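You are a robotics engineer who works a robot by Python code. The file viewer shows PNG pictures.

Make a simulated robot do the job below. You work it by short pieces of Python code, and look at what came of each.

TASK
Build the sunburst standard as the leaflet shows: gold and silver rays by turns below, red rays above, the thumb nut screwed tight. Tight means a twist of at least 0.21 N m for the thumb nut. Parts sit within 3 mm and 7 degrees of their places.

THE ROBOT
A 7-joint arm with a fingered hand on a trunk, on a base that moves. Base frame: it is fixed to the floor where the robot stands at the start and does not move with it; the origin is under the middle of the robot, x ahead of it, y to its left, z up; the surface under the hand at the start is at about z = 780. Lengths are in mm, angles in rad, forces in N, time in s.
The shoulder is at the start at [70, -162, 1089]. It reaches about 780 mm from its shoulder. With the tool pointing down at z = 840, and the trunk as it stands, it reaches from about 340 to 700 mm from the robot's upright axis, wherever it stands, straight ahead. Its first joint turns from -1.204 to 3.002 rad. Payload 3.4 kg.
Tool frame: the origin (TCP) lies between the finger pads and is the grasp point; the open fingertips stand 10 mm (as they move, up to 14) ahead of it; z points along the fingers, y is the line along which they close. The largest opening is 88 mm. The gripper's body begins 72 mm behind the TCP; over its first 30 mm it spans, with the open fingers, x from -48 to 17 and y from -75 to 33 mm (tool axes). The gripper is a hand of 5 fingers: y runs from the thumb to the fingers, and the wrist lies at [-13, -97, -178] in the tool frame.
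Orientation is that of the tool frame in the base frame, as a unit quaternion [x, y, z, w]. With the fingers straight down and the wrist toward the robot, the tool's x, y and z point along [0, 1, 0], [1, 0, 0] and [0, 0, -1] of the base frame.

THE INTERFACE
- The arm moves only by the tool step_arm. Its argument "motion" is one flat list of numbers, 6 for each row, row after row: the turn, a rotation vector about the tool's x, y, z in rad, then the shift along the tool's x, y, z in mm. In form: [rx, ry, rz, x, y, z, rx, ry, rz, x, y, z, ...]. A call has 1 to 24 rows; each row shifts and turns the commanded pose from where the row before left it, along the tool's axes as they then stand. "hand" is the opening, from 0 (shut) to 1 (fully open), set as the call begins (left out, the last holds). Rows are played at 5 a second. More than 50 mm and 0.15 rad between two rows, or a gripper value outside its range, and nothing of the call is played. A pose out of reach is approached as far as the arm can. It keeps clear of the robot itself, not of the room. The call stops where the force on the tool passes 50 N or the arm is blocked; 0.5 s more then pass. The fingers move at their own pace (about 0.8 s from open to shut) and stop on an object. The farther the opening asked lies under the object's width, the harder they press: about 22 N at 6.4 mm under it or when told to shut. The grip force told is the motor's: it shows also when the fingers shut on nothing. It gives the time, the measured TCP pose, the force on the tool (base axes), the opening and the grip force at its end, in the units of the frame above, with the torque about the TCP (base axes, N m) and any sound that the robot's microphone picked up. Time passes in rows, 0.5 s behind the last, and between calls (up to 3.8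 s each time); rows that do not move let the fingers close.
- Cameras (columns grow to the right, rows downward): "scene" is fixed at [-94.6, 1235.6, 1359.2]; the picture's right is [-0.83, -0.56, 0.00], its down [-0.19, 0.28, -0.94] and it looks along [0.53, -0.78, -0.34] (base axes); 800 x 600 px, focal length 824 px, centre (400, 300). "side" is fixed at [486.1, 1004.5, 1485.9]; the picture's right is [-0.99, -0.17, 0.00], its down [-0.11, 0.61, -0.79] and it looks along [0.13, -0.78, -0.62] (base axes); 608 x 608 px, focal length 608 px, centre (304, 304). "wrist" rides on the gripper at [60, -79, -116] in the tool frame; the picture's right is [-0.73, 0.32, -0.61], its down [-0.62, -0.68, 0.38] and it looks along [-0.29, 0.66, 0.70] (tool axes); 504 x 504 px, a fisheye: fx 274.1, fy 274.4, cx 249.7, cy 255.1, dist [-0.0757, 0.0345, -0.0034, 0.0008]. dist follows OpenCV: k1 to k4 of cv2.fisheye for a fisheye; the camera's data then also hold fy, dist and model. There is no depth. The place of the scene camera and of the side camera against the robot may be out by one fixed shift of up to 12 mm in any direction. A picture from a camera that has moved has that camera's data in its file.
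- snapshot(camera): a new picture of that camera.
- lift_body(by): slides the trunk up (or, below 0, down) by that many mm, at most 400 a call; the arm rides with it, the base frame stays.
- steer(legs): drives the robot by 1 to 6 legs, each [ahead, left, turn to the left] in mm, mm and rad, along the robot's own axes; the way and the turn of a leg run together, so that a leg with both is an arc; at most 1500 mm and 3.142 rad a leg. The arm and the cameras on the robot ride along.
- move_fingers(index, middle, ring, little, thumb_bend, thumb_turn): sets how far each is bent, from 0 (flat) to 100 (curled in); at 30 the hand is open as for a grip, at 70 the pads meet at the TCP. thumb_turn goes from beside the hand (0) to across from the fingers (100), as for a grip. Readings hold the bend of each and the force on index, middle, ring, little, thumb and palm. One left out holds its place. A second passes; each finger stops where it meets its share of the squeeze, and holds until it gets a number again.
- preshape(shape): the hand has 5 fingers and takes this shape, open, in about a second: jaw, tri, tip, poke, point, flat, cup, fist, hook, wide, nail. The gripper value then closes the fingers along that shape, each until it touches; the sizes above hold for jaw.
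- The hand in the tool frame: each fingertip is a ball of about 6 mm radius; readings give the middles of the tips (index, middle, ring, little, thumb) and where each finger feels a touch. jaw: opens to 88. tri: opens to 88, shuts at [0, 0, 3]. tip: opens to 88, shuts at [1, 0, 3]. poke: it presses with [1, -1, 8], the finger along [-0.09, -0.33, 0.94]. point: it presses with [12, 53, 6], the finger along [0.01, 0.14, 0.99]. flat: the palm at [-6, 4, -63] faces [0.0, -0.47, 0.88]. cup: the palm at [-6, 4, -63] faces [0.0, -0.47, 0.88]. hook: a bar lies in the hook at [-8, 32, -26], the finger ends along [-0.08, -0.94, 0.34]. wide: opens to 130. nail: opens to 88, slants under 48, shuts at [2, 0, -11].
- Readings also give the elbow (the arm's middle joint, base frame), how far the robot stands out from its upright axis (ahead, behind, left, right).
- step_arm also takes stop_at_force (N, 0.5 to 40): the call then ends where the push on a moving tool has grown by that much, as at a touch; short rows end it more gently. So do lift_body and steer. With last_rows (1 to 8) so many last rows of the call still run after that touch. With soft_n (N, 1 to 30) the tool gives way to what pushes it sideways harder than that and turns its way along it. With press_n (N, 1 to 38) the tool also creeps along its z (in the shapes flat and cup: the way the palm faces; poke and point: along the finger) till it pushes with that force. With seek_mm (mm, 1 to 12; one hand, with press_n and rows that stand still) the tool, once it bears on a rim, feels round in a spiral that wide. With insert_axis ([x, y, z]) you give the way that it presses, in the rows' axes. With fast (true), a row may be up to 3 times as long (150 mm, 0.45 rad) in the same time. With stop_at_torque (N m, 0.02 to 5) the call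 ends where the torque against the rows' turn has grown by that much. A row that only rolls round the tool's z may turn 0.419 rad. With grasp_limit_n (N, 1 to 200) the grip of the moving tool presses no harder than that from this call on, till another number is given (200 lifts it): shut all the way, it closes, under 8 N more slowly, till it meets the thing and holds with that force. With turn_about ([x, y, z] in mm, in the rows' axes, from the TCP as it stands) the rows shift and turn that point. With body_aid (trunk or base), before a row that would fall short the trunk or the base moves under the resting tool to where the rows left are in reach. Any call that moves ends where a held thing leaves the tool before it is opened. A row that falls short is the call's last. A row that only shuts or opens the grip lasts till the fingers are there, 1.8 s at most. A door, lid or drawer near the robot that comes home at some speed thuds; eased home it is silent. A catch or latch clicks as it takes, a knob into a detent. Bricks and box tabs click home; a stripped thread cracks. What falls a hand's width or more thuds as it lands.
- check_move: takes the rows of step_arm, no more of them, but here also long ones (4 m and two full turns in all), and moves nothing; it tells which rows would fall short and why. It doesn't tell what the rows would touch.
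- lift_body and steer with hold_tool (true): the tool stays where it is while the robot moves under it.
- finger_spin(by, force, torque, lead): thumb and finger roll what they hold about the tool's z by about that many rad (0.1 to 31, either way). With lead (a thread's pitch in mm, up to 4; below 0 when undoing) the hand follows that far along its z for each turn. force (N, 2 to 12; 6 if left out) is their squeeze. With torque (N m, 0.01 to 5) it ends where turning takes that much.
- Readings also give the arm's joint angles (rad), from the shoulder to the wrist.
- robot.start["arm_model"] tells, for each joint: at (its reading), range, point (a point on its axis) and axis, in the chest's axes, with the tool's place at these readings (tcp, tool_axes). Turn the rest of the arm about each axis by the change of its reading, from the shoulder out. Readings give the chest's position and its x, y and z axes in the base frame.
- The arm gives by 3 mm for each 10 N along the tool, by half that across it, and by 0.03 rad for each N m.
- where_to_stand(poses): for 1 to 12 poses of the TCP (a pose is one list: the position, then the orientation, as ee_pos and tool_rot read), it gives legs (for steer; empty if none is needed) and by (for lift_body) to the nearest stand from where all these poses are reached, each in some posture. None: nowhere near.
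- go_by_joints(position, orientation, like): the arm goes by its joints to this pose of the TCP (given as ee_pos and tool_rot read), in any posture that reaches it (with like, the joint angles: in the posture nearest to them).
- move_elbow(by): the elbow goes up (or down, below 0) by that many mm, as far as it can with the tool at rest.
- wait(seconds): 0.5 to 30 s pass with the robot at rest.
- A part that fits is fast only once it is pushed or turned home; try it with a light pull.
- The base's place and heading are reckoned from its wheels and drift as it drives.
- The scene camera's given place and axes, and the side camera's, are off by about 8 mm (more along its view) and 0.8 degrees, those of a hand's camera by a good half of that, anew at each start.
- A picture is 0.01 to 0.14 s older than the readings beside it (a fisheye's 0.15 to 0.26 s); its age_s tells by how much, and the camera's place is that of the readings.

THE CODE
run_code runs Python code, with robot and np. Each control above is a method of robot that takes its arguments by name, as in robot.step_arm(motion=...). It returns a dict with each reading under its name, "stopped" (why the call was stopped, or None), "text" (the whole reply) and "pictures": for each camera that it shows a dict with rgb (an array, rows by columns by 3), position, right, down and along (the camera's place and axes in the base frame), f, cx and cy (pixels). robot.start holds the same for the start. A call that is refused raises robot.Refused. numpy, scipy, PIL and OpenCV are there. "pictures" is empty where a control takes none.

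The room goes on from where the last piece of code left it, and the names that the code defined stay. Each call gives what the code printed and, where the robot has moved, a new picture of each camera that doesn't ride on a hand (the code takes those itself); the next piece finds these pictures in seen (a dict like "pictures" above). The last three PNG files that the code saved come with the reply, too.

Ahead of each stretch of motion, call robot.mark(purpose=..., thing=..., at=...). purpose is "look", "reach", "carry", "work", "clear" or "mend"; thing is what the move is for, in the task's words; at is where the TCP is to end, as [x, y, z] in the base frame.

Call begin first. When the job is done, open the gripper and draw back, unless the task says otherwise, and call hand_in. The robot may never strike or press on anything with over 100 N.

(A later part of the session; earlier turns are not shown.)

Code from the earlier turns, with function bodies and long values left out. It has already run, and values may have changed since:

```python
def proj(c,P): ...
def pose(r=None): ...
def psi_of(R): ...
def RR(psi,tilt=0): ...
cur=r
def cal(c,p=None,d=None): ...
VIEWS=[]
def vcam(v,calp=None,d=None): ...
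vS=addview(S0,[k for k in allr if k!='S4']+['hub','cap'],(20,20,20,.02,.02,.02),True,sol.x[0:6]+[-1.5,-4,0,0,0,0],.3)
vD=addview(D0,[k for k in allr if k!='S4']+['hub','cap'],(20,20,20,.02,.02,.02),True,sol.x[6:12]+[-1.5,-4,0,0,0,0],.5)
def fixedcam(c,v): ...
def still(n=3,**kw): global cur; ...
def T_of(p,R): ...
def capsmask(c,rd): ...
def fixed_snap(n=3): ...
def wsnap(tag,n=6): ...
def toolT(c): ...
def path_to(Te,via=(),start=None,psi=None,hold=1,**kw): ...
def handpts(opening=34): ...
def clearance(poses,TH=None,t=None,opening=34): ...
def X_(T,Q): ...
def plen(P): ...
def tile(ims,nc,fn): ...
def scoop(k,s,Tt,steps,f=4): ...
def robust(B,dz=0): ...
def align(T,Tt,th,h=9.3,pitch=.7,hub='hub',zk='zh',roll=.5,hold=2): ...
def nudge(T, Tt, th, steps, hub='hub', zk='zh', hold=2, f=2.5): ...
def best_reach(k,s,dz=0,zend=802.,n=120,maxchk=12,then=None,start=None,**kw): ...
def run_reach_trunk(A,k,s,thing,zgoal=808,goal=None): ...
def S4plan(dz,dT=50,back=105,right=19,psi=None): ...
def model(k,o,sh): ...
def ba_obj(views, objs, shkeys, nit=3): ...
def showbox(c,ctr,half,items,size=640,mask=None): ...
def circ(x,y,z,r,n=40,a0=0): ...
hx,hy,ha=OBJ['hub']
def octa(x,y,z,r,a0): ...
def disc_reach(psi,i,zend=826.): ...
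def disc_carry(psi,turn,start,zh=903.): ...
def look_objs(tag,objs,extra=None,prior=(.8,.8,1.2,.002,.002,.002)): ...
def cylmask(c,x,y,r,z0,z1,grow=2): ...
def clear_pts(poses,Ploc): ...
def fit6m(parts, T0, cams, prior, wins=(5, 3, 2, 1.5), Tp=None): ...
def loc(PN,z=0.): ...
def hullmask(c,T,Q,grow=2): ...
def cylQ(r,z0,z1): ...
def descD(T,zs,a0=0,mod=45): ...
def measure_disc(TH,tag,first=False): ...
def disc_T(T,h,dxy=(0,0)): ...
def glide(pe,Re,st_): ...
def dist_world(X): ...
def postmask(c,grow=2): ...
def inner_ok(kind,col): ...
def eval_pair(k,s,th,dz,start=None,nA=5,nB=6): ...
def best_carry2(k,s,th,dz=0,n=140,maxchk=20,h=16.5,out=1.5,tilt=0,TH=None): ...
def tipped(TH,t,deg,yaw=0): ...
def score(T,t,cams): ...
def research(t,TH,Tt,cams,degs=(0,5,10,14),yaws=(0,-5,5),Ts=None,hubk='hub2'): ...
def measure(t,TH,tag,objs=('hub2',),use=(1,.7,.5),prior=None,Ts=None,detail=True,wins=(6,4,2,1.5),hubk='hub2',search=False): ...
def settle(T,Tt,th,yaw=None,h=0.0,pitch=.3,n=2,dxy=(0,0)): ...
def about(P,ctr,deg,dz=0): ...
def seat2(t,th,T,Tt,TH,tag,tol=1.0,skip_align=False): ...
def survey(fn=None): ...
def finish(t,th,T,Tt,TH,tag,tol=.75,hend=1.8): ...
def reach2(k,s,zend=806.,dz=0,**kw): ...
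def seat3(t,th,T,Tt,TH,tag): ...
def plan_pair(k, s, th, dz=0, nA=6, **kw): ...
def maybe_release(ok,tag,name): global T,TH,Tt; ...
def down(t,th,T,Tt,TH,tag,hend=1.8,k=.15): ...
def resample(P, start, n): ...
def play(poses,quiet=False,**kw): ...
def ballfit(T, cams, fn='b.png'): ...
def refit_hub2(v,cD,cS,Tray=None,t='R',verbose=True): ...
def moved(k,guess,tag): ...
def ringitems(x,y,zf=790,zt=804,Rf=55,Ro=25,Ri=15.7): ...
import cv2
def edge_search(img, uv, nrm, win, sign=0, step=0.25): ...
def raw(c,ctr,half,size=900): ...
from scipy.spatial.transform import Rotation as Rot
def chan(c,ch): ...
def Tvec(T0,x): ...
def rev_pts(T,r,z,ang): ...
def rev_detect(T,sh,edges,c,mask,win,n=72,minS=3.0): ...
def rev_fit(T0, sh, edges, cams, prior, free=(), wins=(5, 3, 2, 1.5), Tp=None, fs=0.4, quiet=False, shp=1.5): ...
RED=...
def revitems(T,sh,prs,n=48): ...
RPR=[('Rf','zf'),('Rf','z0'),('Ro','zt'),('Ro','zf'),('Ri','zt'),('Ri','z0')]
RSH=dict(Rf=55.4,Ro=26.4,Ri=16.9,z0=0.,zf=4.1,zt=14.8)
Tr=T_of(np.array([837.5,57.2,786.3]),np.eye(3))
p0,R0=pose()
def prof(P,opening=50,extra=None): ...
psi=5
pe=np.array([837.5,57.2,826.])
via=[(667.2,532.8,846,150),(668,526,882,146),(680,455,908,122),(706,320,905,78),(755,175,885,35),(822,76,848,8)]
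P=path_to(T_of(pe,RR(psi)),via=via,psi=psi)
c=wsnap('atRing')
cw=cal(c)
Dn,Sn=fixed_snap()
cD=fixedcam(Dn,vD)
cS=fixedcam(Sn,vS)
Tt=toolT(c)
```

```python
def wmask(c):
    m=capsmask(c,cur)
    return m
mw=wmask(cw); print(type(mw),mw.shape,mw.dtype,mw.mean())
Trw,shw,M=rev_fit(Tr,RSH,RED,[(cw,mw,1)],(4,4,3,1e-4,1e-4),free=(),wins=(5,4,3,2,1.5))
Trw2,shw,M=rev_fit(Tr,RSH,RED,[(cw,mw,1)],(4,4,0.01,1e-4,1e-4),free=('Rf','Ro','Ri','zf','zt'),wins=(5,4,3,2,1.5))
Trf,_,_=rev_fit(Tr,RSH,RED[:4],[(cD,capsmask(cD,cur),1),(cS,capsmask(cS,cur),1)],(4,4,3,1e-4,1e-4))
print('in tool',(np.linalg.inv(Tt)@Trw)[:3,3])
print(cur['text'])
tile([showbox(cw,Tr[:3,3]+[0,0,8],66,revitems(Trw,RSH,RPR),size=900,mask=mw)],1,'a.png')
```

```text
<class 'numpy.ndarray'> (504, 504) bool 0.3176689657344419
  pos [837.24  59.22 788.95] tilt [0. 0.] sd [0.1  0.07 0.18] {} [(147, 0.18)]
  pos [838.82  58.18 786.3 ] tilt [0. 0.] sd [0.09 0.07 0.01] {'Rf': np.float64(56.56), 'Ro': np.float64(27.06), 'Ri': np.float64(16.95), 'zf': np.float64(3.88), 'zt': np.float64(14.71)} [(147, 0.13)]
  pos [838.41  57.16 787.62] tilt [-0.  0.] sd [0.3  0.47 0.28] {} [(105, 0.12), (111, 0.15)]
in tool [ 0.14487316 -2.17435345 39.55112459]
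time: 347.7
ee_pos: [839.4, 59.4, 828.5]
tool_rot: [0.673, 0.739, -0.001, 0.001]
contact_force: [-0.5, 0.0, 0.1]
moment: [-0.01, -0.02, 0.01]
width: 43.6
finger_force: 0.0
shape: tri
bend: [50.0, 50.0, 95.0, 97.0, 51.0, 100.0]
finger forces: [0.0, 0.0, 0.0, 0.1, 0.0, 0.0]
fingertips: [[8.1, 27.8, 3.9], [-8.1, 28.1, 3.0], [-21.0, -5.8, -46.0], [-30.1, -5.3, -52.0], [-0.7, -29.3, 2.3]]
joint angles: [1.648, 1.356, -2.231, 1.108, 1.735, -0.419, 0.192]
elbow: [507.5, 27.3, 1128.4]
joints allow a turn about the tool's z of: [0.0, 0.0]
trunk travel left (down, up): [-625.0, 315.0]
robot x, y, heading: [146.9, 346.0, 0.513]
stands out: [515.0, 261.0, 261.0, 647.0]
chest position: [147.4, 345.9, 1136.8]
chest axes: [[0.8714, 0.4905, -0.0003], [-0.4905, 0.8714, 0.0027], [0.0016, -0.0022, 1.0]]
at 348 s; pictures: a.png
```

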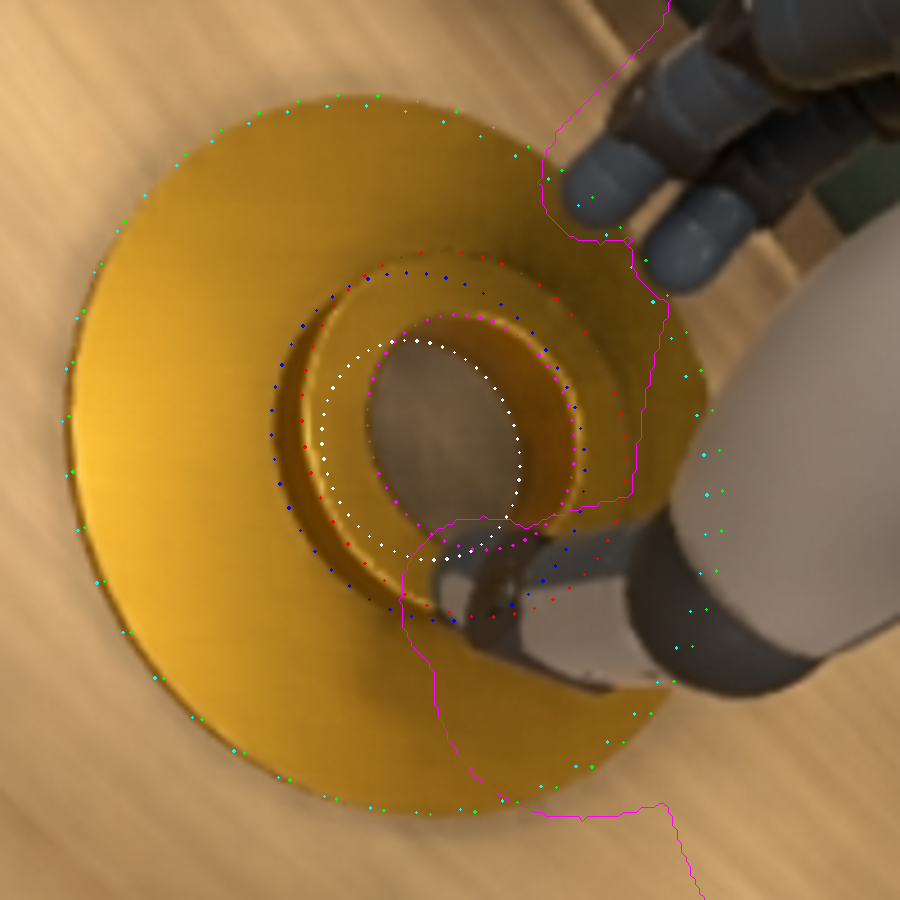

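```python
RSH=dict(Rf=56.,Ro=26.8,Ri=17.0,z0=0.,zf=4.0,zt=14.8)
Trw,_,_=rev_fit(Tr,RSH,RED,[(cw,mw,1)],(4,4,3,1e-4,1e-4))
pe=np.array([838.3,58.3,802.2])
robot.mark(purpose='reach',thing='gold ring',at=list(pe))
r=play(glide(pe,RR(5),[(.5,.2),(1,.5),(1,.8),(1,1),(1,1)]),hand=0.78,stop_at_force=3)
c=wsnap('atRing2'); cw=cal(c); Tt=toolT(c); mw=wmask(cw)
Trw,_,_=rev_fit(Trw,RSH,RED,[(cw,mw,1)],(4,4,3,1e-4,1e-4),wins=(6,4,3,2,1.5))
print('in tool',(np.linalg.inv(Tt)@Trw)[:3,3]); print(cur['fingertips'],cur['finger forces'])
Dn,Sn=fixed_snap(); cD=fixedcam(Dn,vD); cS=fixedcam(Sn,vS)
tile([showbox(cc,Tr[:3,3]+[0,0,8],66,revitems(Trw,RSH,RPR),size=640) for cc in (cw,cD,cS)],3,'a.png')
```

```text
pos [838.13  58.63 787.41] tilt [ 0. -0.] sd [0.1  0.07 0.18] {} [(148, 0.15)]
t 349.5 pos [837.7  58.3 802.3] psi 4.94 err [-0.6  0.   0.1] [-0.25  0.07 -0.06] F [-0.8, -0.7, 0.3] w 66.8 q [ 1.48  1.33 -2.13  1.06  1.78 -0.36  0.16] zc 1136.4 stopped: None
Traceback (most recent call last):
  File "code179", line 6, in <module>
    c=wsnap('atRing2'); cw=cal(c); Tt=toolT(c); mw=wmask(cw)
                                                   ~~~~~^^^^
  File "code178", line 2, in wmask
    m=capsmask(c,cur)
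  File "code29", line 12, in capsmask
    cv2.line(m,tuple(int(round(x*8)) for x in u-.5),tuple(int(round(x*8)) for x in v-.5),1,max(1,int(round(2*rad))),shift=3)
    ~~~~~~~~^^^^^^^^^^^^^^^^^^^^^^^^^^^^^^^^^^^^^^^^^^^^^^^^^^^^^^^^^^^^^^^^^^^^^^^^^^^^^^^^^^^^^^^^^^^^^^^^^^^^^^^^^^^^^^^^
cv2.error: OpenCV(4.12.0) /io/opencv/modules/imgproc/src/drawing.cpp:1823: error: (-215:Assertion failed) 0 < thickness && thickness <= MAX_THICKNESS in function 'line'
at 349 s; pictures: scene, side
```

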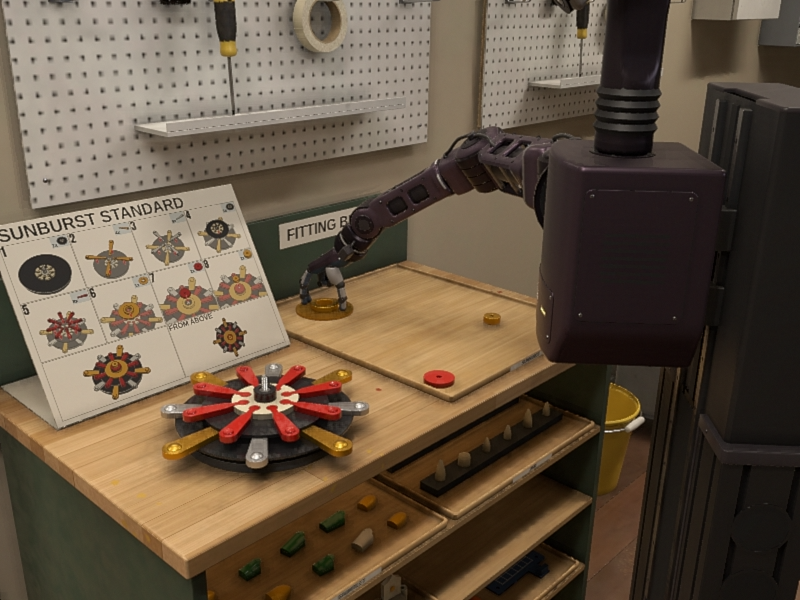

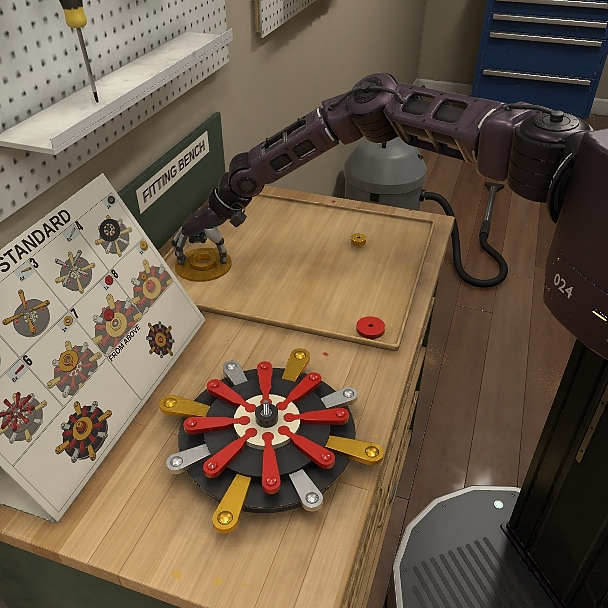

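```python
def wmask(c,Tt=None,rd=None):
    rd=rd or cur
    if Tt is None: Tt=toolT(c)
    tips=np.array(rd['fingertips'],float)
    m=np.zeros((504,504),np.uint8)
    def ball(pl,r):
        p=Tt[:3,:3]@pl+Tt[:3,3]; u=proj(c,p[None])[0]; d=np.linalg.norm(p-c['position'])
        cv2.circle(m,(int(u[0]),int(u[1])),int(min(200,1.1*274*r/d+2)),1,-1)
    for i,t in enumerate(tips):
        if i in (2,3) and t[2]<-30: 
            ball(t,10); continue
        s=-1 if i==4 else 1
        k1=np.array([t[0],t[1]+s*9,t[2]-22]); k2=np.array([t[0],s*(abs(t[1])*0.5+(18 if s>0 else 20)),-48.]); k3=np.array([t[0],(10 if s>0 else -35),-75.])
        for a,b,ra,rb in ((t,k1,7,9.5),(k1,k2,9.5,12),(k2,k3,12,22 if s<0 else 16)):
            for f in np.linspace(0,1,8): ball(a+(b-a)*f,ra+(rb-ra)*f)
    return m>0
mw=wmask(cw,Tt)
Trw,_,_=rev_fit(Trw,RSH,RED,[(cw,mw,1)],(4,4,3,1e-4,1e-4),wins=(6,4,3,2,1.5))
print('in tool',(np.linalg.inv(Tt)@Trw)[:3,3]); print(cur['fingertips'],cur['finger forces'])
Dn,Sn=fixed_snap(); cD=fixedcam(Dn,vD); cS=fixedcam(Sn,vS)
tile([showbox(cc,Tr[:3,3]+[0,0,8],66,revitems(Trw,RSH,RPR),size=640,mask=mm) for cc,mm in ((cw,mw),(cD,None),(cS,None))],3,'a.png')
```

```text
pos [837.7   57.67 787.2 ] tilt [ 0. -0.] sd [0.1  0.06 0.15] {} [(136, 0.16)]
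in tool [-0.58748269 -0.04867118 15.09880228]
[[8.4, 40.3, 4.3], [-6.3, 40.0, 3.6], [-21.0, -5.8, -46.0], [-30.1, -5.3, -52.0], [0.7, -41.2, 1.6]] [0.0, 0.1, 0.1, 0.1, 0.1, 0.0]
at 349 s; pictures: a.png
```

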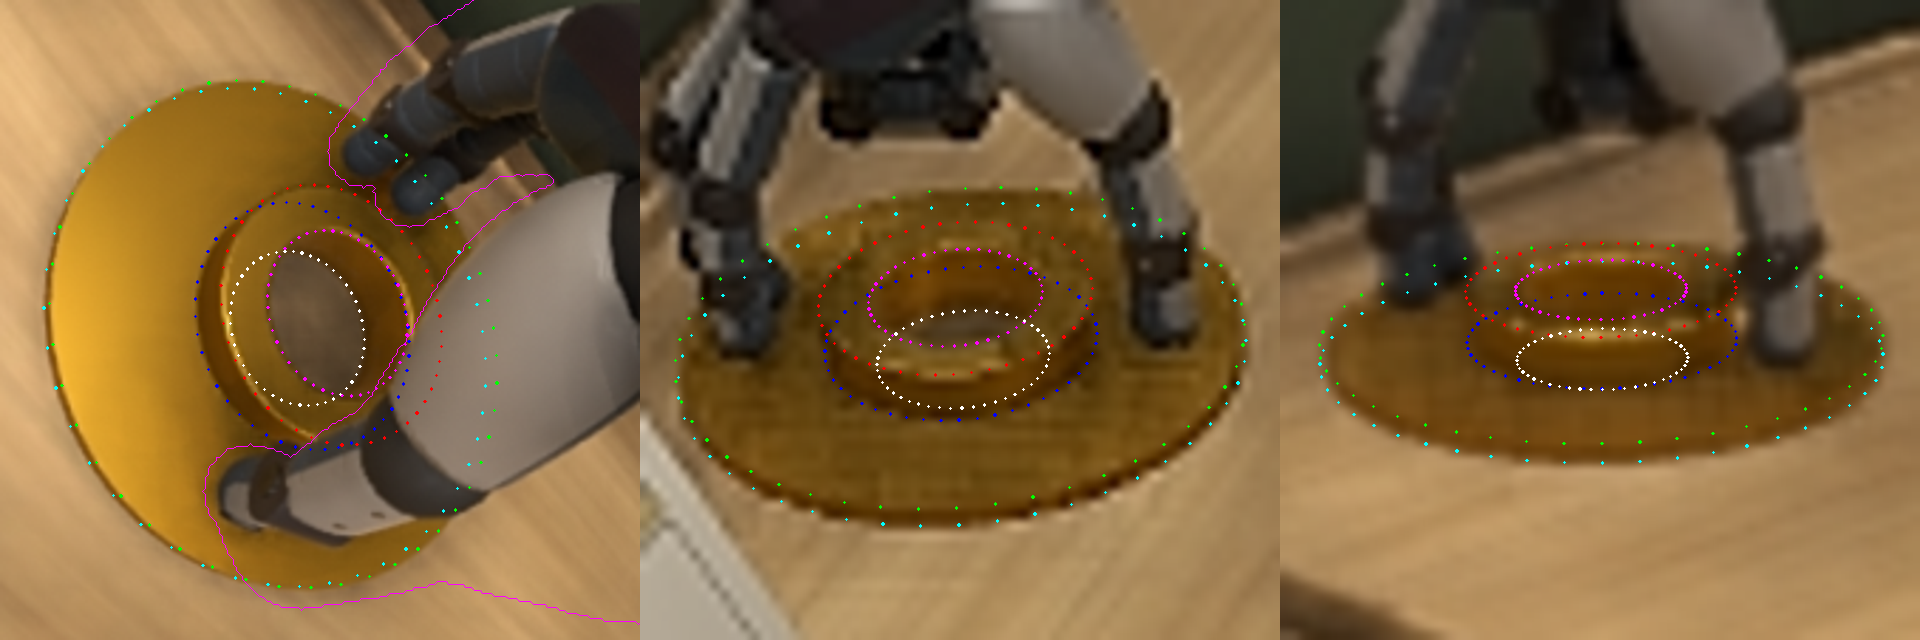

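```python
r=still(4,hand=0,grasp_limit_n=18)
c=wsnap('gripRing'); cw=cal(c); Tt=toolT(c); mw=wmask(cw,Tt)
Trw,_,_=rev_fit(Trw,RSH,RED,[(cw,mw,1)],(4,4,3,0.05,0.05),wins=(6,4,3,2,1.5))
THr=np.linalg.inv(Tt)@Trw
print('in tool',THr[:3,3],THr[:3,2]); 
tile([showbox(cw,Tr[:3,3]+[0,0,8],66,revitems(Trw,RSH,RPR),size=800,mask=mw)],1,'a.png')
# plan carry
for psi in (5,20,40):
    pe=np.array([hx,hy,895.])
    via=[(837.5,58,815,5),(828,70,850,6),(760,170,892,5+(psi-5)*.3),(680,340,903,5+(psi-5)*.7)]
    P=path_to(T_of(pe,RR(psi)),via=via,psi=psi)
    Ploc=np.vstack([rev_pts(THr,56,0,np.arange(24)*np.pi/12),rev_pts(THr,30,0,np.arange(24)*np.pi/12),rev_pts(THr,17,0,np.arange(24)*np.pi/12)])
    print(psi,len(P),clearance(P,opening=54),clear_pts(P,Ploc),robust(list(P)+[(pe-[0,0,50],RR(psi))]))
```

```text
t 351.4 [837.6, 58.3, 802.4] F [0.4, -0.1, 0.2] M [0.01, -0.01, 0.05] w 41.8 grip 18.4 [8.5, 8.7, 0.1, 0.0, 17.1, 0.0] tips [[7.9, 28.4, 3.1], [-8.1, 28.8, 2.6], [0.5, -29.5, 3.0]] touch [[6.9, 24.2, 3.4], [-7.9, 25.9, 3.3], None, None, [1.2, -24.8, 2.5]] None {'mean force': [0.07, -0.07, -0.11]}
  pos [838.31  57.75 787.2 ] tilt [ 0.26 -0.17] sd [0.12 0.07 0.17] {} [(124, 0.13)]
in tool [-0.56425405  0.67840612 15.20576954] [-0.00638662  0.0033626  -0.99997395]
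5 15 {'post': 32, 'leaflet': 36, 'wall': 33} {'post': 14, 'leaflet': 25, 'wall': 37} 
20 15 {'post': 32, 'leaflet': 35, 'wall': 33} {'post': 14, 'leaflet': 24, 'wall': 37} 
40 15 {'post': 30, 'leaflet': 34, 'wall': 33} {'post': 14, 'leaflet': 25, 'wall': 37}
at 351 s; pictures: scene, side, a.png
```

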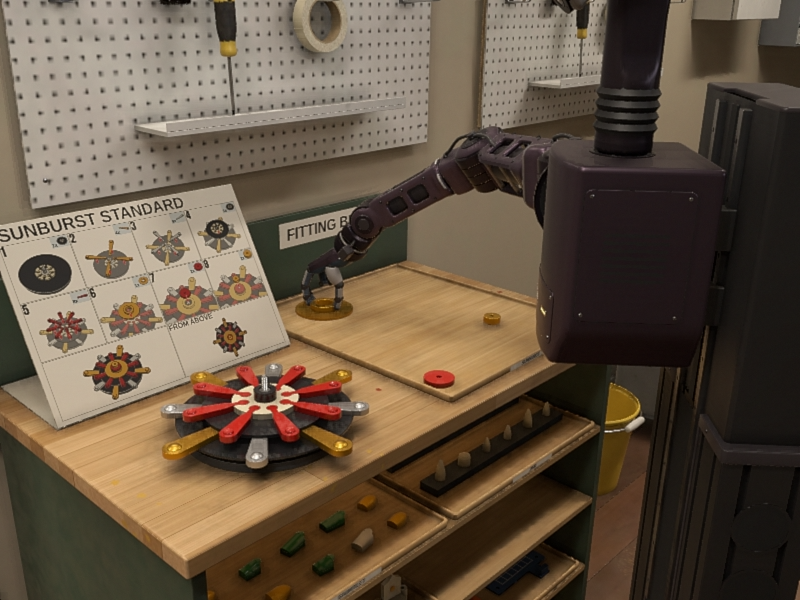

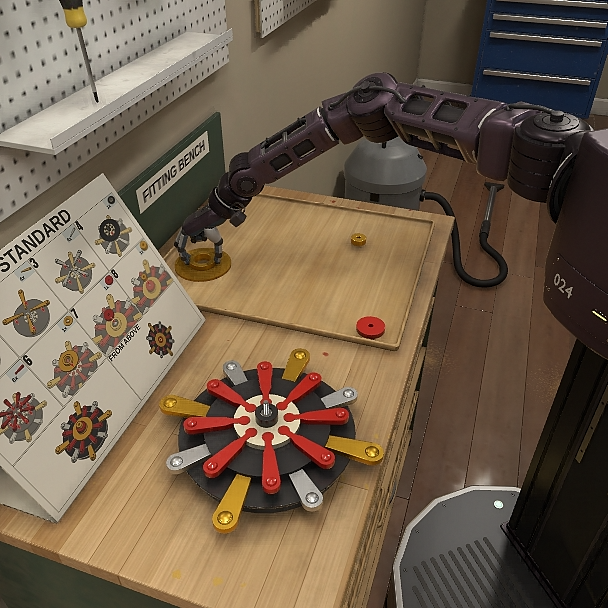

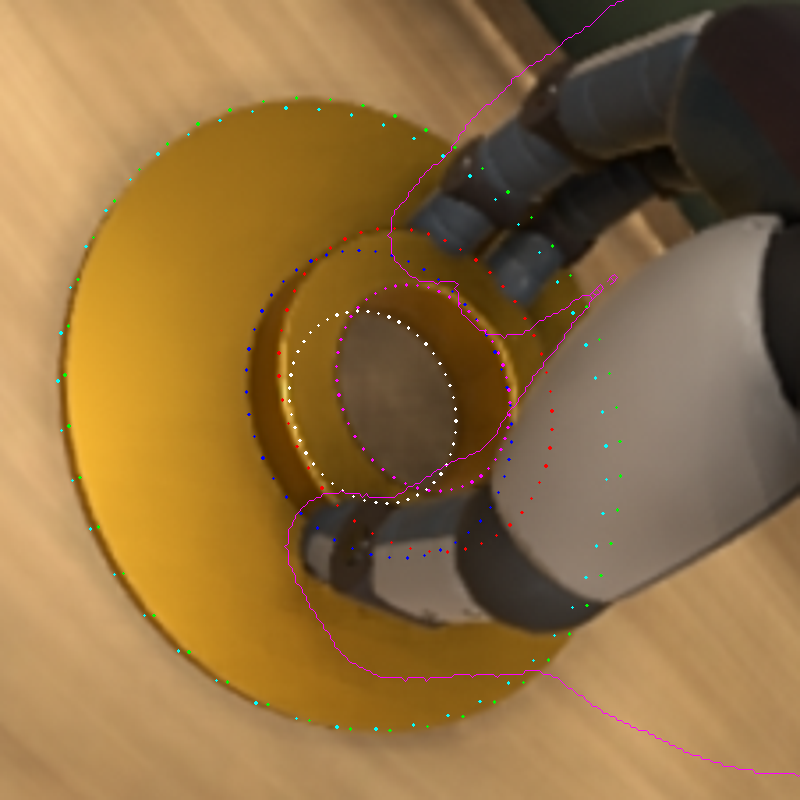

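```python
psi=30
pe=np.array([hx,hy,895.])
via=[(837.5,58,815,5),(826,68,850,6),(755,168,892,13),(678,340,903,23)]
P=path_to(T_of(pe,RR(psi)),via=via,psi=psi,hold=2)
p0,R0=pose()
print(len(P),clearance(P,opening=54),clear_pts(P,Ploc))
robot.mark(purpose='carry',thing='gold ring',at=[hx,hy,846.5])
r=play([(p0+[0,0,6],R0)]+list(P))
print(cur['finger forces'],cur['fingertips'])
c=wsnap('ringHover'); cw=cal(c); Tt=toolT(c); mw=wmask(cw,Tt)
Dn,Sn=fixed_snap(); cD=fixedcam(Dn,vD); cS=fixedcam(Sn,vS)
T=Tt@THr
tile([showbox(cc,T[:3,3]+[0,0,-10],75,revitems(T,RSH,RPR),size=640,mask=mm) for cc,mm in ((cw,mw),(cD,capsmask(cD,cur)),(cS,capsmask(cS,cur)))],3,'a.png')
```

```text
16 {'post': 31, 'leaflet': 38, 'wall': 33} {'post': 14, 'leaflet': 28, 'wall': 38}
t 355.7 pos [628.7 465.6 895.9] psi 29.64 err [ 2.  -0.5  0.9] [ 0.26 -0.02 -0.36] F [-0.1, -0.9, -1.6] w 41.0 q [ 1.64  0.87 -1.92  2.17  0.76 -1.2   1.53] zc 1141.2 stopped: None
[8.3, 8.4, 0.0, 0.1, 16.8, 0.1] [[7.9, 28.4, 3.1], [-8.2, 29.0, 2.7], [-21.0, -3.0, -55.2], [-30.8, -5.1, -58.9], [-0.3, -28.5, 2.9]]
at 356 s; pictures: scene, side, a.png
```

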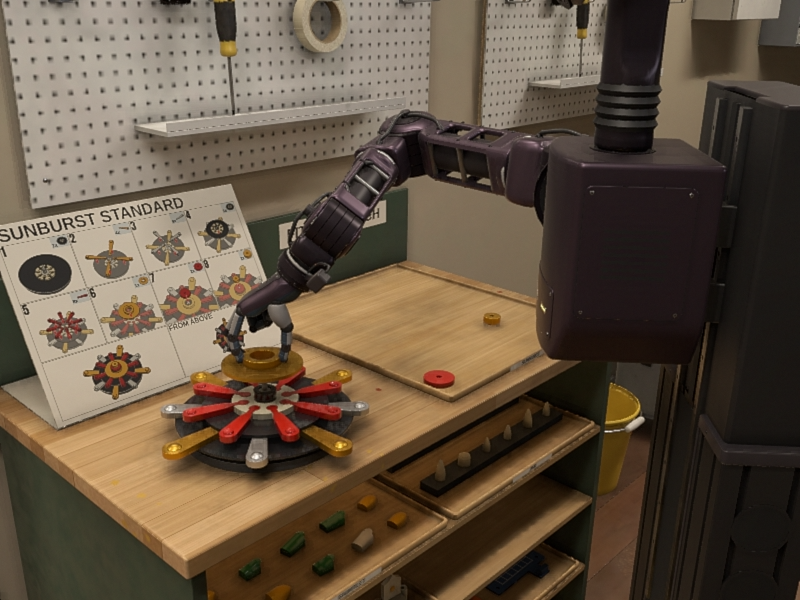

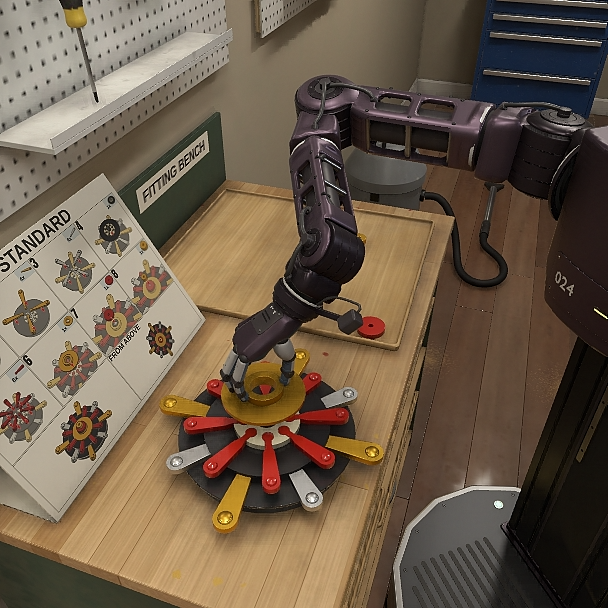

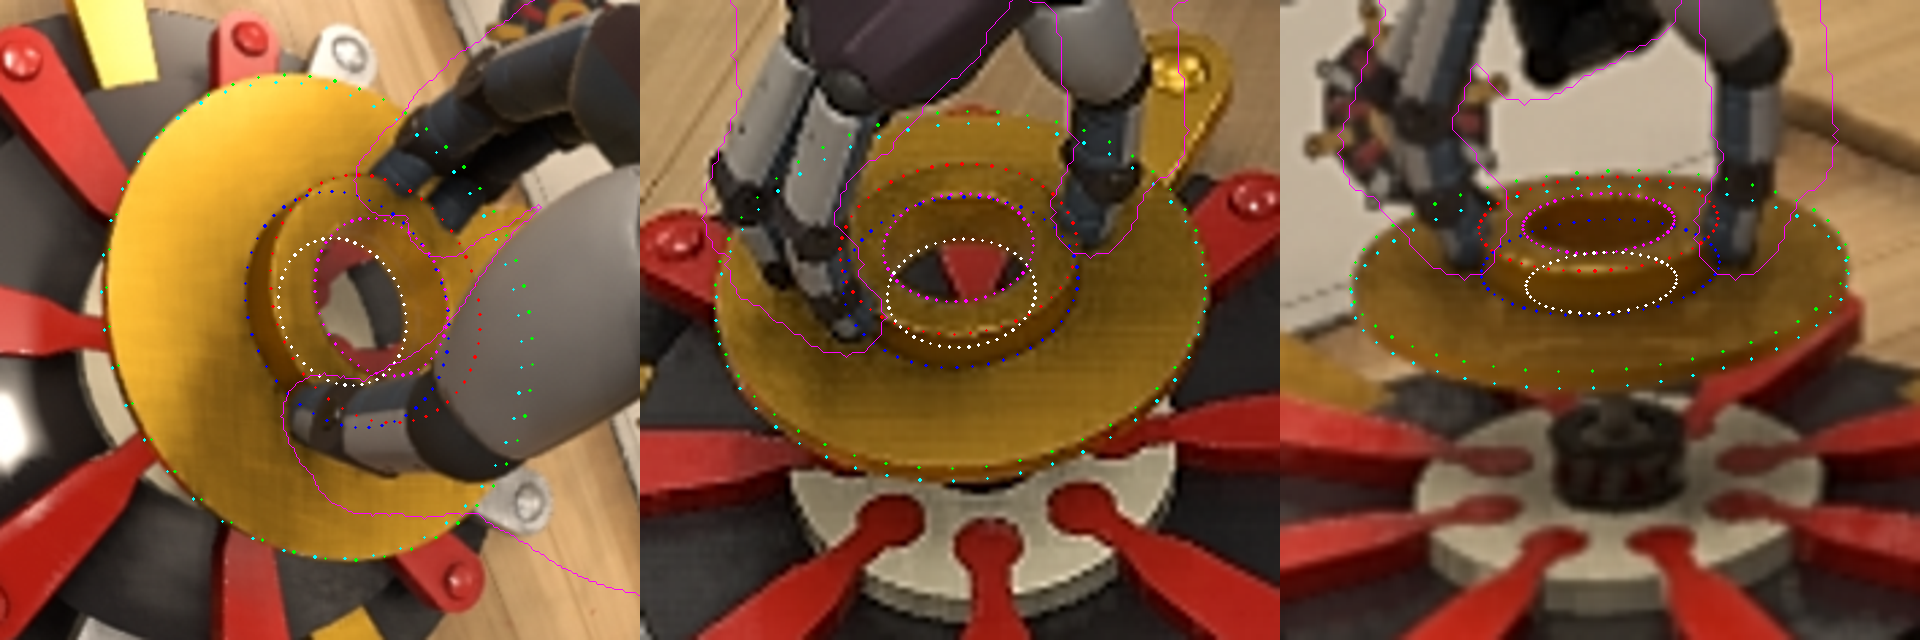

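```python
_chan0=chan
def chan(c,ch):
    if ch=='Y':
        if '_chY' not in c:
            I=c['rgb'].astype(float); c['_chY']=(I[...,1]-I[...,2])/(I[...,1]+I[...,2]+30)*100
        return c['_chY']
    return _chan0(c,ch)
RED=[('Rf','zf','far',85,'Y',-1),('Rf','z0','near',75,'Y',-1,0.7),('Ro','zf','near',65,'L',+1),('Ro','zt','near',65,'L',-1,0.4),('Ri','zt','far',100,'L',+1,0.5),('Ri','zt','near',45,'Y',+1),('Ri','z0','far',40,'Y',+1)]
def meas_rev(TH,sh,ED,PR,tag,ctr=None,half=70,zoff=0,snap=True,prior=(3,3,3,0.05,0.05),Tguess=None,fn='a.png',wins=(6,4,3,2,1.5)):
    global cw,cD,cS,Tt,mw
    if snap:
        c=wsnap(tag); cw=cal(c); Tt=toolT(c); mw=wmask(cw,Tt)
        Dn,Sn=fixed_snap(); cD=fixedcam(Dn,vD); cS=fixedcam(Sn,vS)
    T0=Tt@TH if Tguess is None else Tguess
    print('wrist',end=''); Tw,_,_=rev_fit(T0,sh,ED,[(cw,mw,1)],prior,wins=wins)
    mD,mS=capsmask(cD,cur),capsmask(cS,cur)
    print('fixed',end=''); Tf,_,_=rev_fit(Tw,sh,ED,[(cD,mD,1),(cS,mS,1)],(2,2,2,0.01,0.01),wins=(5,4,3,2,1.5))
    THn=np.linalg.inv(Tt)@Tw
    print('  in hand',THn[:3,3].round(2),THn[:3,2].round(3),' offset from post: wrist',(Tw[:2,3]-[hx,hy]).round(2),'fixed',(Tf[:2,3]-[hx,hy]).round(2))
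    tile([showbox(cc,Tq[:3,3]+[0,0,zoff],half,revitems(Tq,sh,PR),size=640) for cc,Tq in ((cw,Tw),(cD,Tf),(cS,Tf))],3,fn)
    return Tw,Tf,THn
Tw,Tf,THr=meas_rev(THr,RSH,RED,RPR,'x',snap=False)
```

```text
wrist  pos [629.51 465.91 880.18] tilt [ 0.7  -1.56] sd [0.16 0.08 0.22] {} [(115, 0.21)]
fixed  pos [629.8  465.33 880.45] tilt [ 0.51 -1.5 ] sd [0.16 0.19 0.16] {} [(142, 0.12), (147, 0.13)]
  in hand [-0.2   0.8  15.72] [-0.026  0.    -1.   ]  offset from post: wrist [ 2.85 -0.18] fixed [ 3.14 -0.76]
at 356 s; pictures: a.png
```

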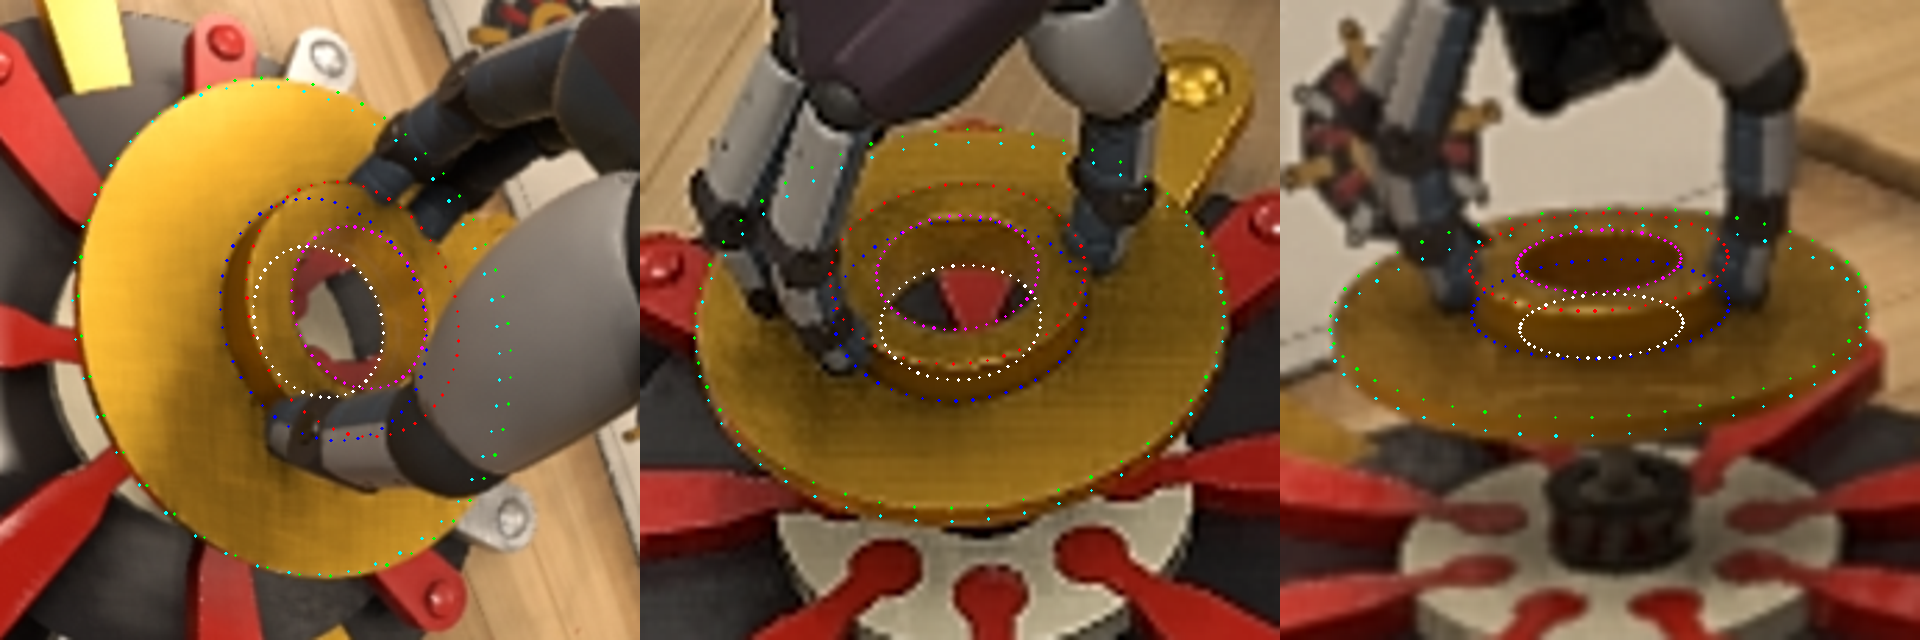

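```python
def part_target(T,Tt,ctr,z,level=1.0):
    # tool pose that puts the part's origin at (ctr,z), axis upright
    ax=T[:3,2]; w=np.cross(ax,[0,0,1.])*level
    dR=Rot.from_rotvec(w).as_matrix()
    pe=np.array([ctr[0],ctr[1],z])+dR@(Tt[:3,3]-T[:3,3])
    return pe,dR@Tt[:3,:3]
def mixT(Tw,Tf,k=0.7):
    T=Tw.copy(); T[:3,3]=(1-k)*Tw[:3,3]+k*Tf[:3,3]
    w=Rot.from_matrix(Tf[:3,:3]@Tw[:3,:3].T).as_rotvec()*0.5
    T[:3,:3]=Rot.from_rotvec(w).as_matrix()@Tw[:3,:3]; return T
KC=np.array([hx-0.2,hy+0.1])
T=mixT(Tw,Tf)
pe,Re=part_target(T,Tt,KC,849.5)
print(pe,pose()[0])
r=play(glide(pe,Re,[(.6,.25),(1,.6),(1,.87),(1,1),(1,1)]),stop_at_force=4)
Tw,Tf,THr=meas_rev(THr,RSH,RED,RPR,'ring2')
```

```text
[625.28680241 466.69801635 865.00794124] [628.7 465.6 895.9]
t 357.7 pos [623.8 465.8 864.7] psi 29.59 err [-1.5 -0.9 -0.3] [ 0.17 -0.05 -0.12] F [0.2, -0.3, -1.0] w 41.0 q [ 1.59  0.83 -1.97  2.15  0.68 -1.2   1.58] zc 1137.2 stopped: None
wrist  pos [623.95 466.36 849.78] tilt [ 1.65 -2.35] sd [0.16 0.07 0.2 ] {} [(114, 0.3)]
fixed  pos [625.89 465.71 849.32] tilt [-0.17 -0.5 ] sd [0.16 0.2  0.17] {} [(147, 0.14), (138, 0.14)]
  in hand [ 0.73  0.39 14.91] [-0.071  0.006 -0.997]  offset from post: wrist [-2.71  0.28] fixed [-0.77 -0.37]
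at 358 s; pictures: scene, side, a.png
```

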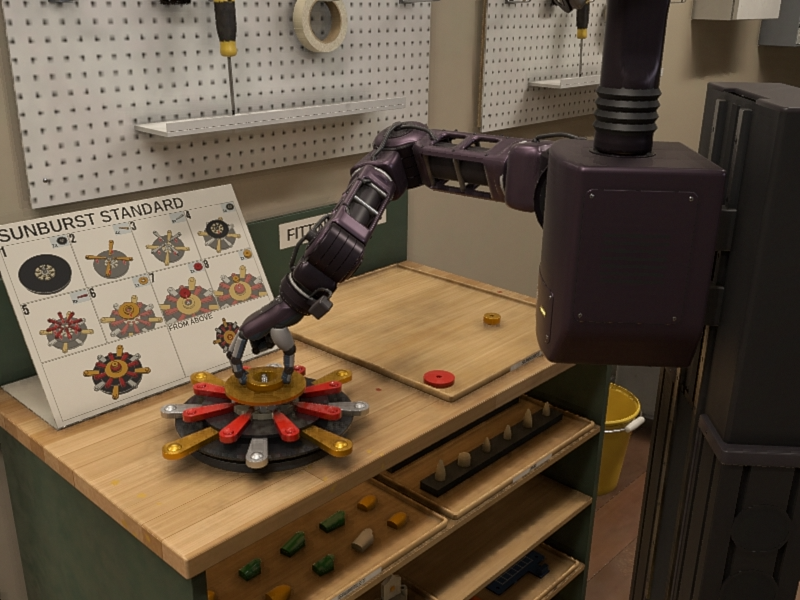

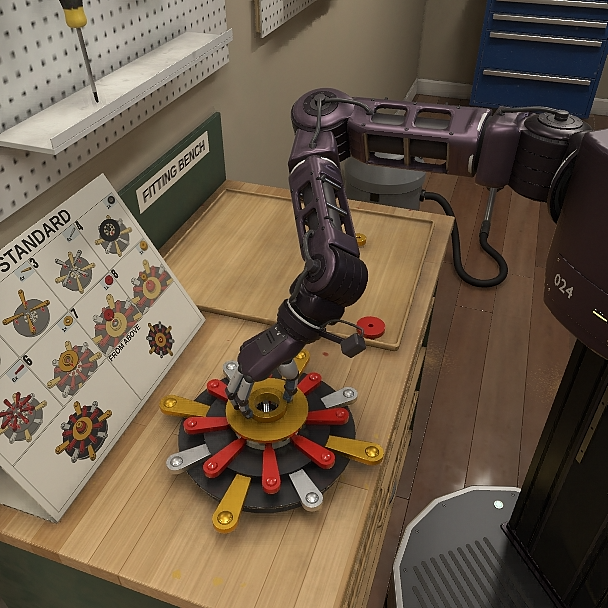

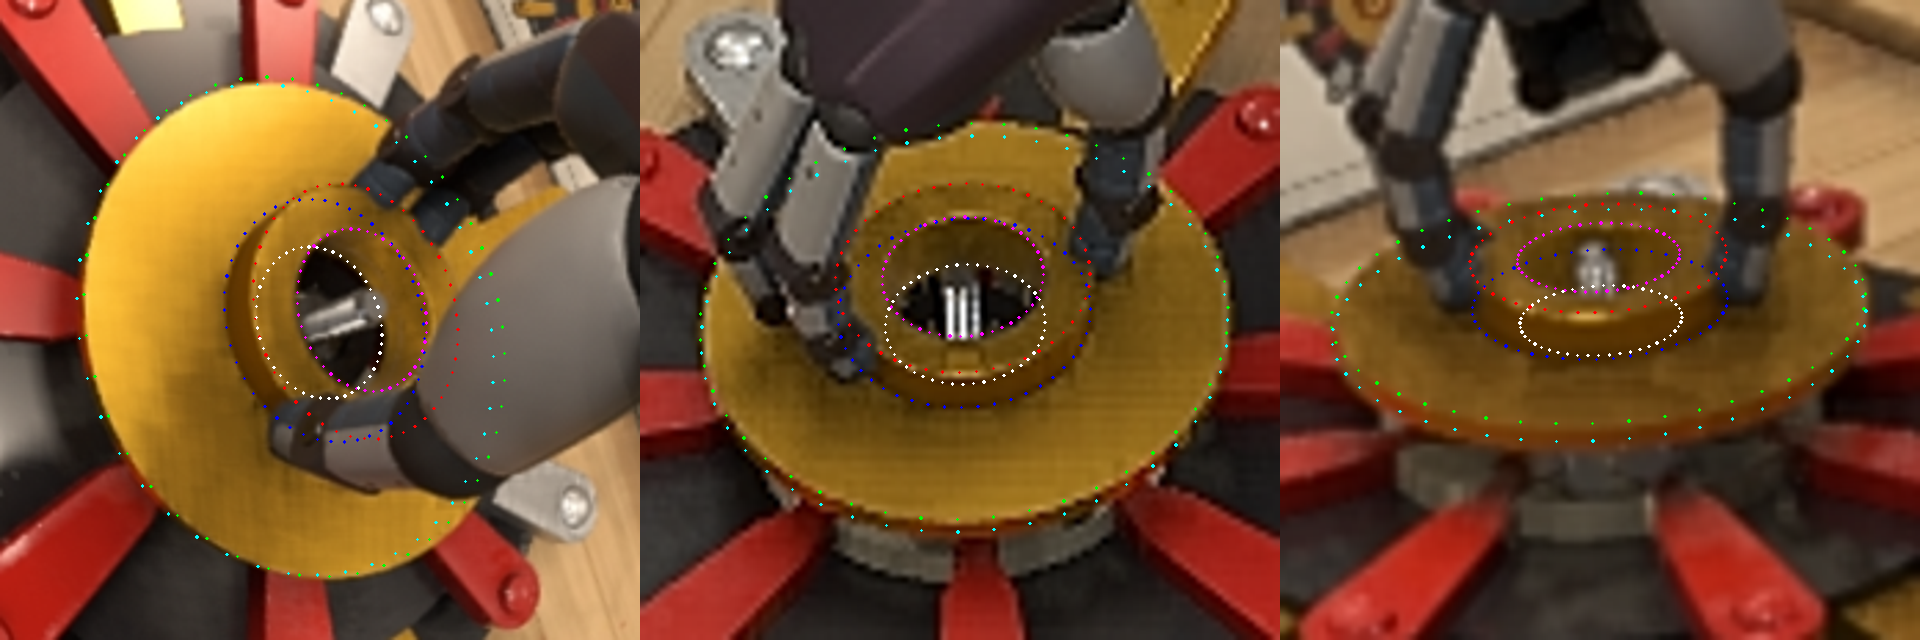

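```python
p,R=pose()
pe=p+np.array([0.8,0.4,831.2-849.4])
r=play(glide(pe,R,[(1,.15),(1,.4),(1,.65),(1,.85),(1,1),(1,1)]),stop_at_force=4)
THr0=THr.copy()
Tw,Tf,_=meas_rev(THr,RSH,RED,RPR,'ring3',prior=(2,2,2,0.01,0.01),Tguess=T_of(np.array([KC[0],KC[1],pose()[0][2]-15.4]),np.eye(3)))
print(cur['finger forces'],cur['fingertips'],cur.get('mean force'))
```

```text
t 359.1 pos [624.4 467.7 846.6] psi 29.74 err [-0.2  1.5  0.1] [0.06 0.1  0.16] F [0.3, -0.2, 0.5] w 41.0 q [ 1.54  0.82 -1.97  2.13  0.63 -1.18  1.6 ] zc 1137.3 stopped: None
wrist  pos [624.5  467.89 832.96] tilt [-0.26 -0.6 ] sd [0.16 0.09 0.26] {} [(101, 0.27)]
fixed  pos [626.67 466.03 832.07] tilt [-0.37  0.88] sd [0.19 0.23 0.19] {} [(104, 0.15), (144, 0.16)]
  in hand [ 0.39  0.16 13.63] [-0.027 -0.008 -1.   ]  offset from post: wrist [-2.17  1.8 ] fixed [ 0.01 -0.05]
[8.5, 8.5, 0.0, 0.0, 16.8, 0.0] [[7.9, 28.4, 3.1], [-8.2, 29.0, 2.7], [-21.0, -3.0, -55.2], [-30.8, -5.1, -58.9], [-0.3, -28.5, 2.9]] None
at 359 s; pictures: scene, side, a.png
```

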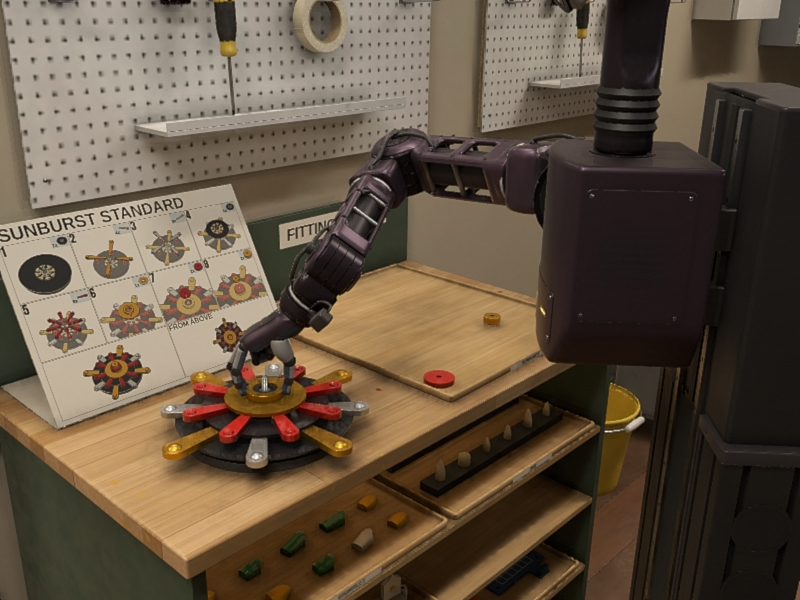

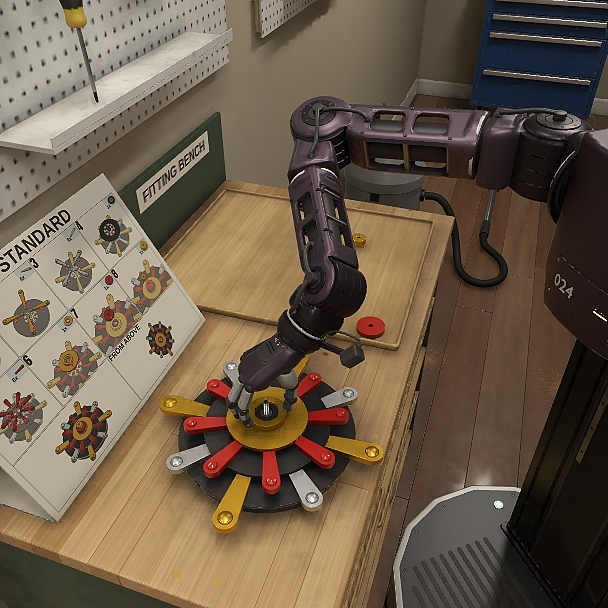

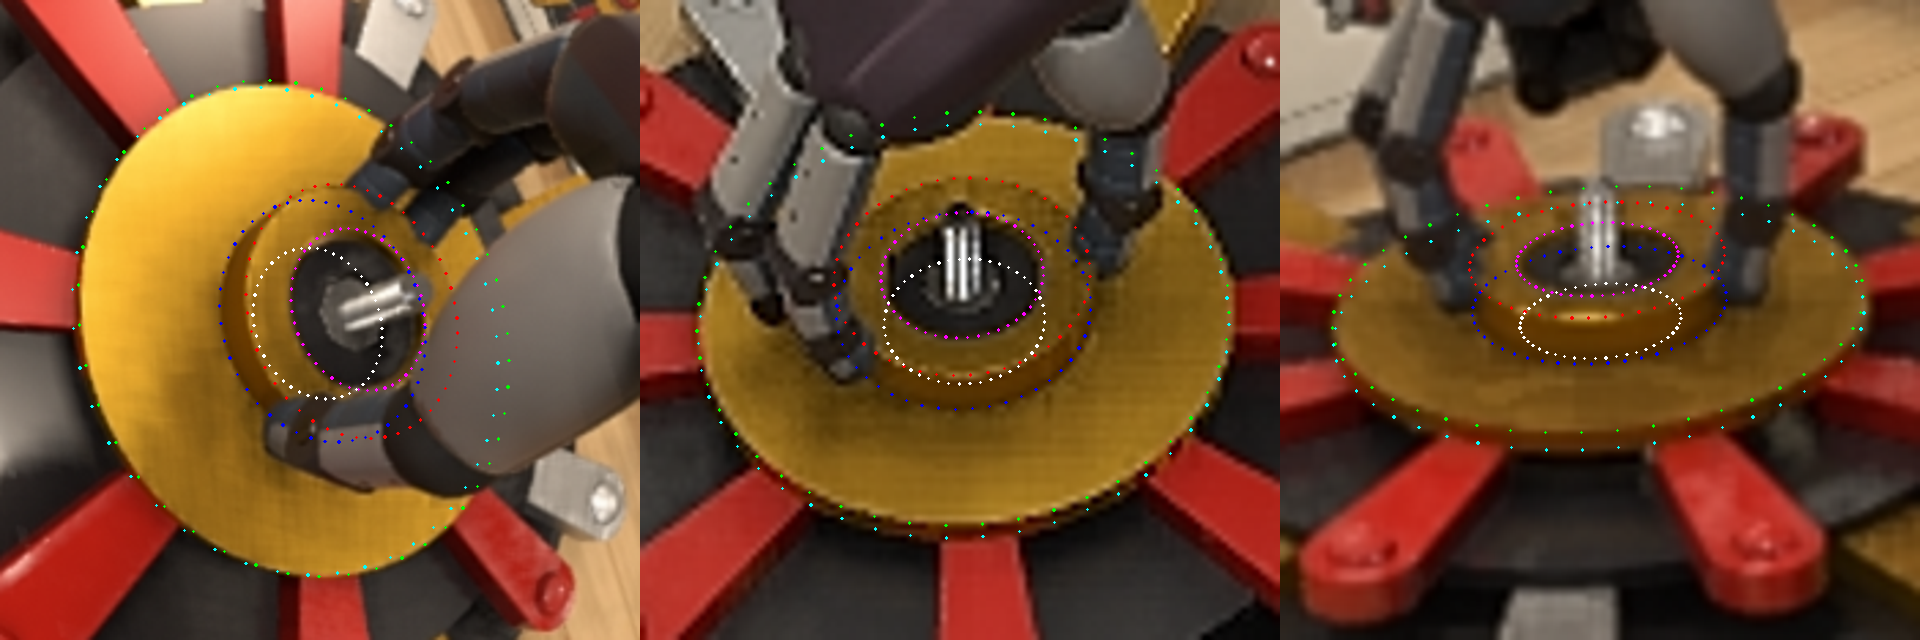

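```python
robot.mark(purpose='clear',thing='gold ring',at=[624.4,467.7,890.])
r=still(2,hand=0.74)
Tw,Tf,_=meas_rev(THr,RSH,RED,RPR,'ring4',prior=(2,2,2,0.005,0.005),Tguess=T_of(np.array([KC[0],KC[1],831.2]),np.eye(3)))
TRING=Tf.copy()
cc=np.array([496.6,203.6,792.])
L=[]
for i,v in enumerate(VIEWS):
    c=vcam(v)
    if 'dist' not in c: continue
    d=np.linalg.norm(c['position']-cc); uv=proj(c,cc[None])[0]
    if np.hypot(*(uv-252))<230: L.append((round(d),i,v['c'].get('tag'),uv.round(0)))
L=sorted(L,key=lambda x:x[0])[:6]; print(L)
tile([showbox(vcam(VIEWS[l[1]]),cc,60,[],size=600) for l in L[:4]]+[showbox(cD,cc,60,[],size=600),showbox(cS,cc,60,[],size=600)],3,'b.png')
```

```text
t 360.5 [624.3, 467.5, 846.3] F [0.7, 0.1, 0.9] M [-0.01, 0.0, -0.02] w 67.0 grip 0.0 [0.0, 0.0, 0.0, 0.0, 0.1, 0.0] tips [[8.2, 38.5, 3.8], [-7.1, 39.2, 4.1], [-0.3, -39.7, 2.7]] touch None None {'mean force': [0.12, 0.15, 0.31]}
wrist  pos [624.01 467.38 833.26] tilt [ 0.21 -0.27] sd [0.16 0.08 0.24] {} [(112, 0.39)]
fixed  pos [625.71 465.26 831.76] tilt [-0.05  1.36] sd [0.19 0.24 0.2 ] {} [(123, 0.14), (148, 0.24)]
  in hand [ 0.3  -0.32 13.03] [-0.026  0.002 -1.   ]  offset from post: wrist [-2.65  1.3 ] fixed [-0.95 -0.82]
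[(191, 119, 'atR1', array([234., 237.])), (218, 6, 'liftG1', array([ 43., 157.])), (232, 66, 'atR2', array([262., 204.])), (264, 90, 'atR6', array([322., 248.])), (268, 76, 'atR3', array([281., 177.])), (271, 42, 'atS1', array([174.,  94.]))]
at 361 s; pictures: scene, side, a.png, b.png
```

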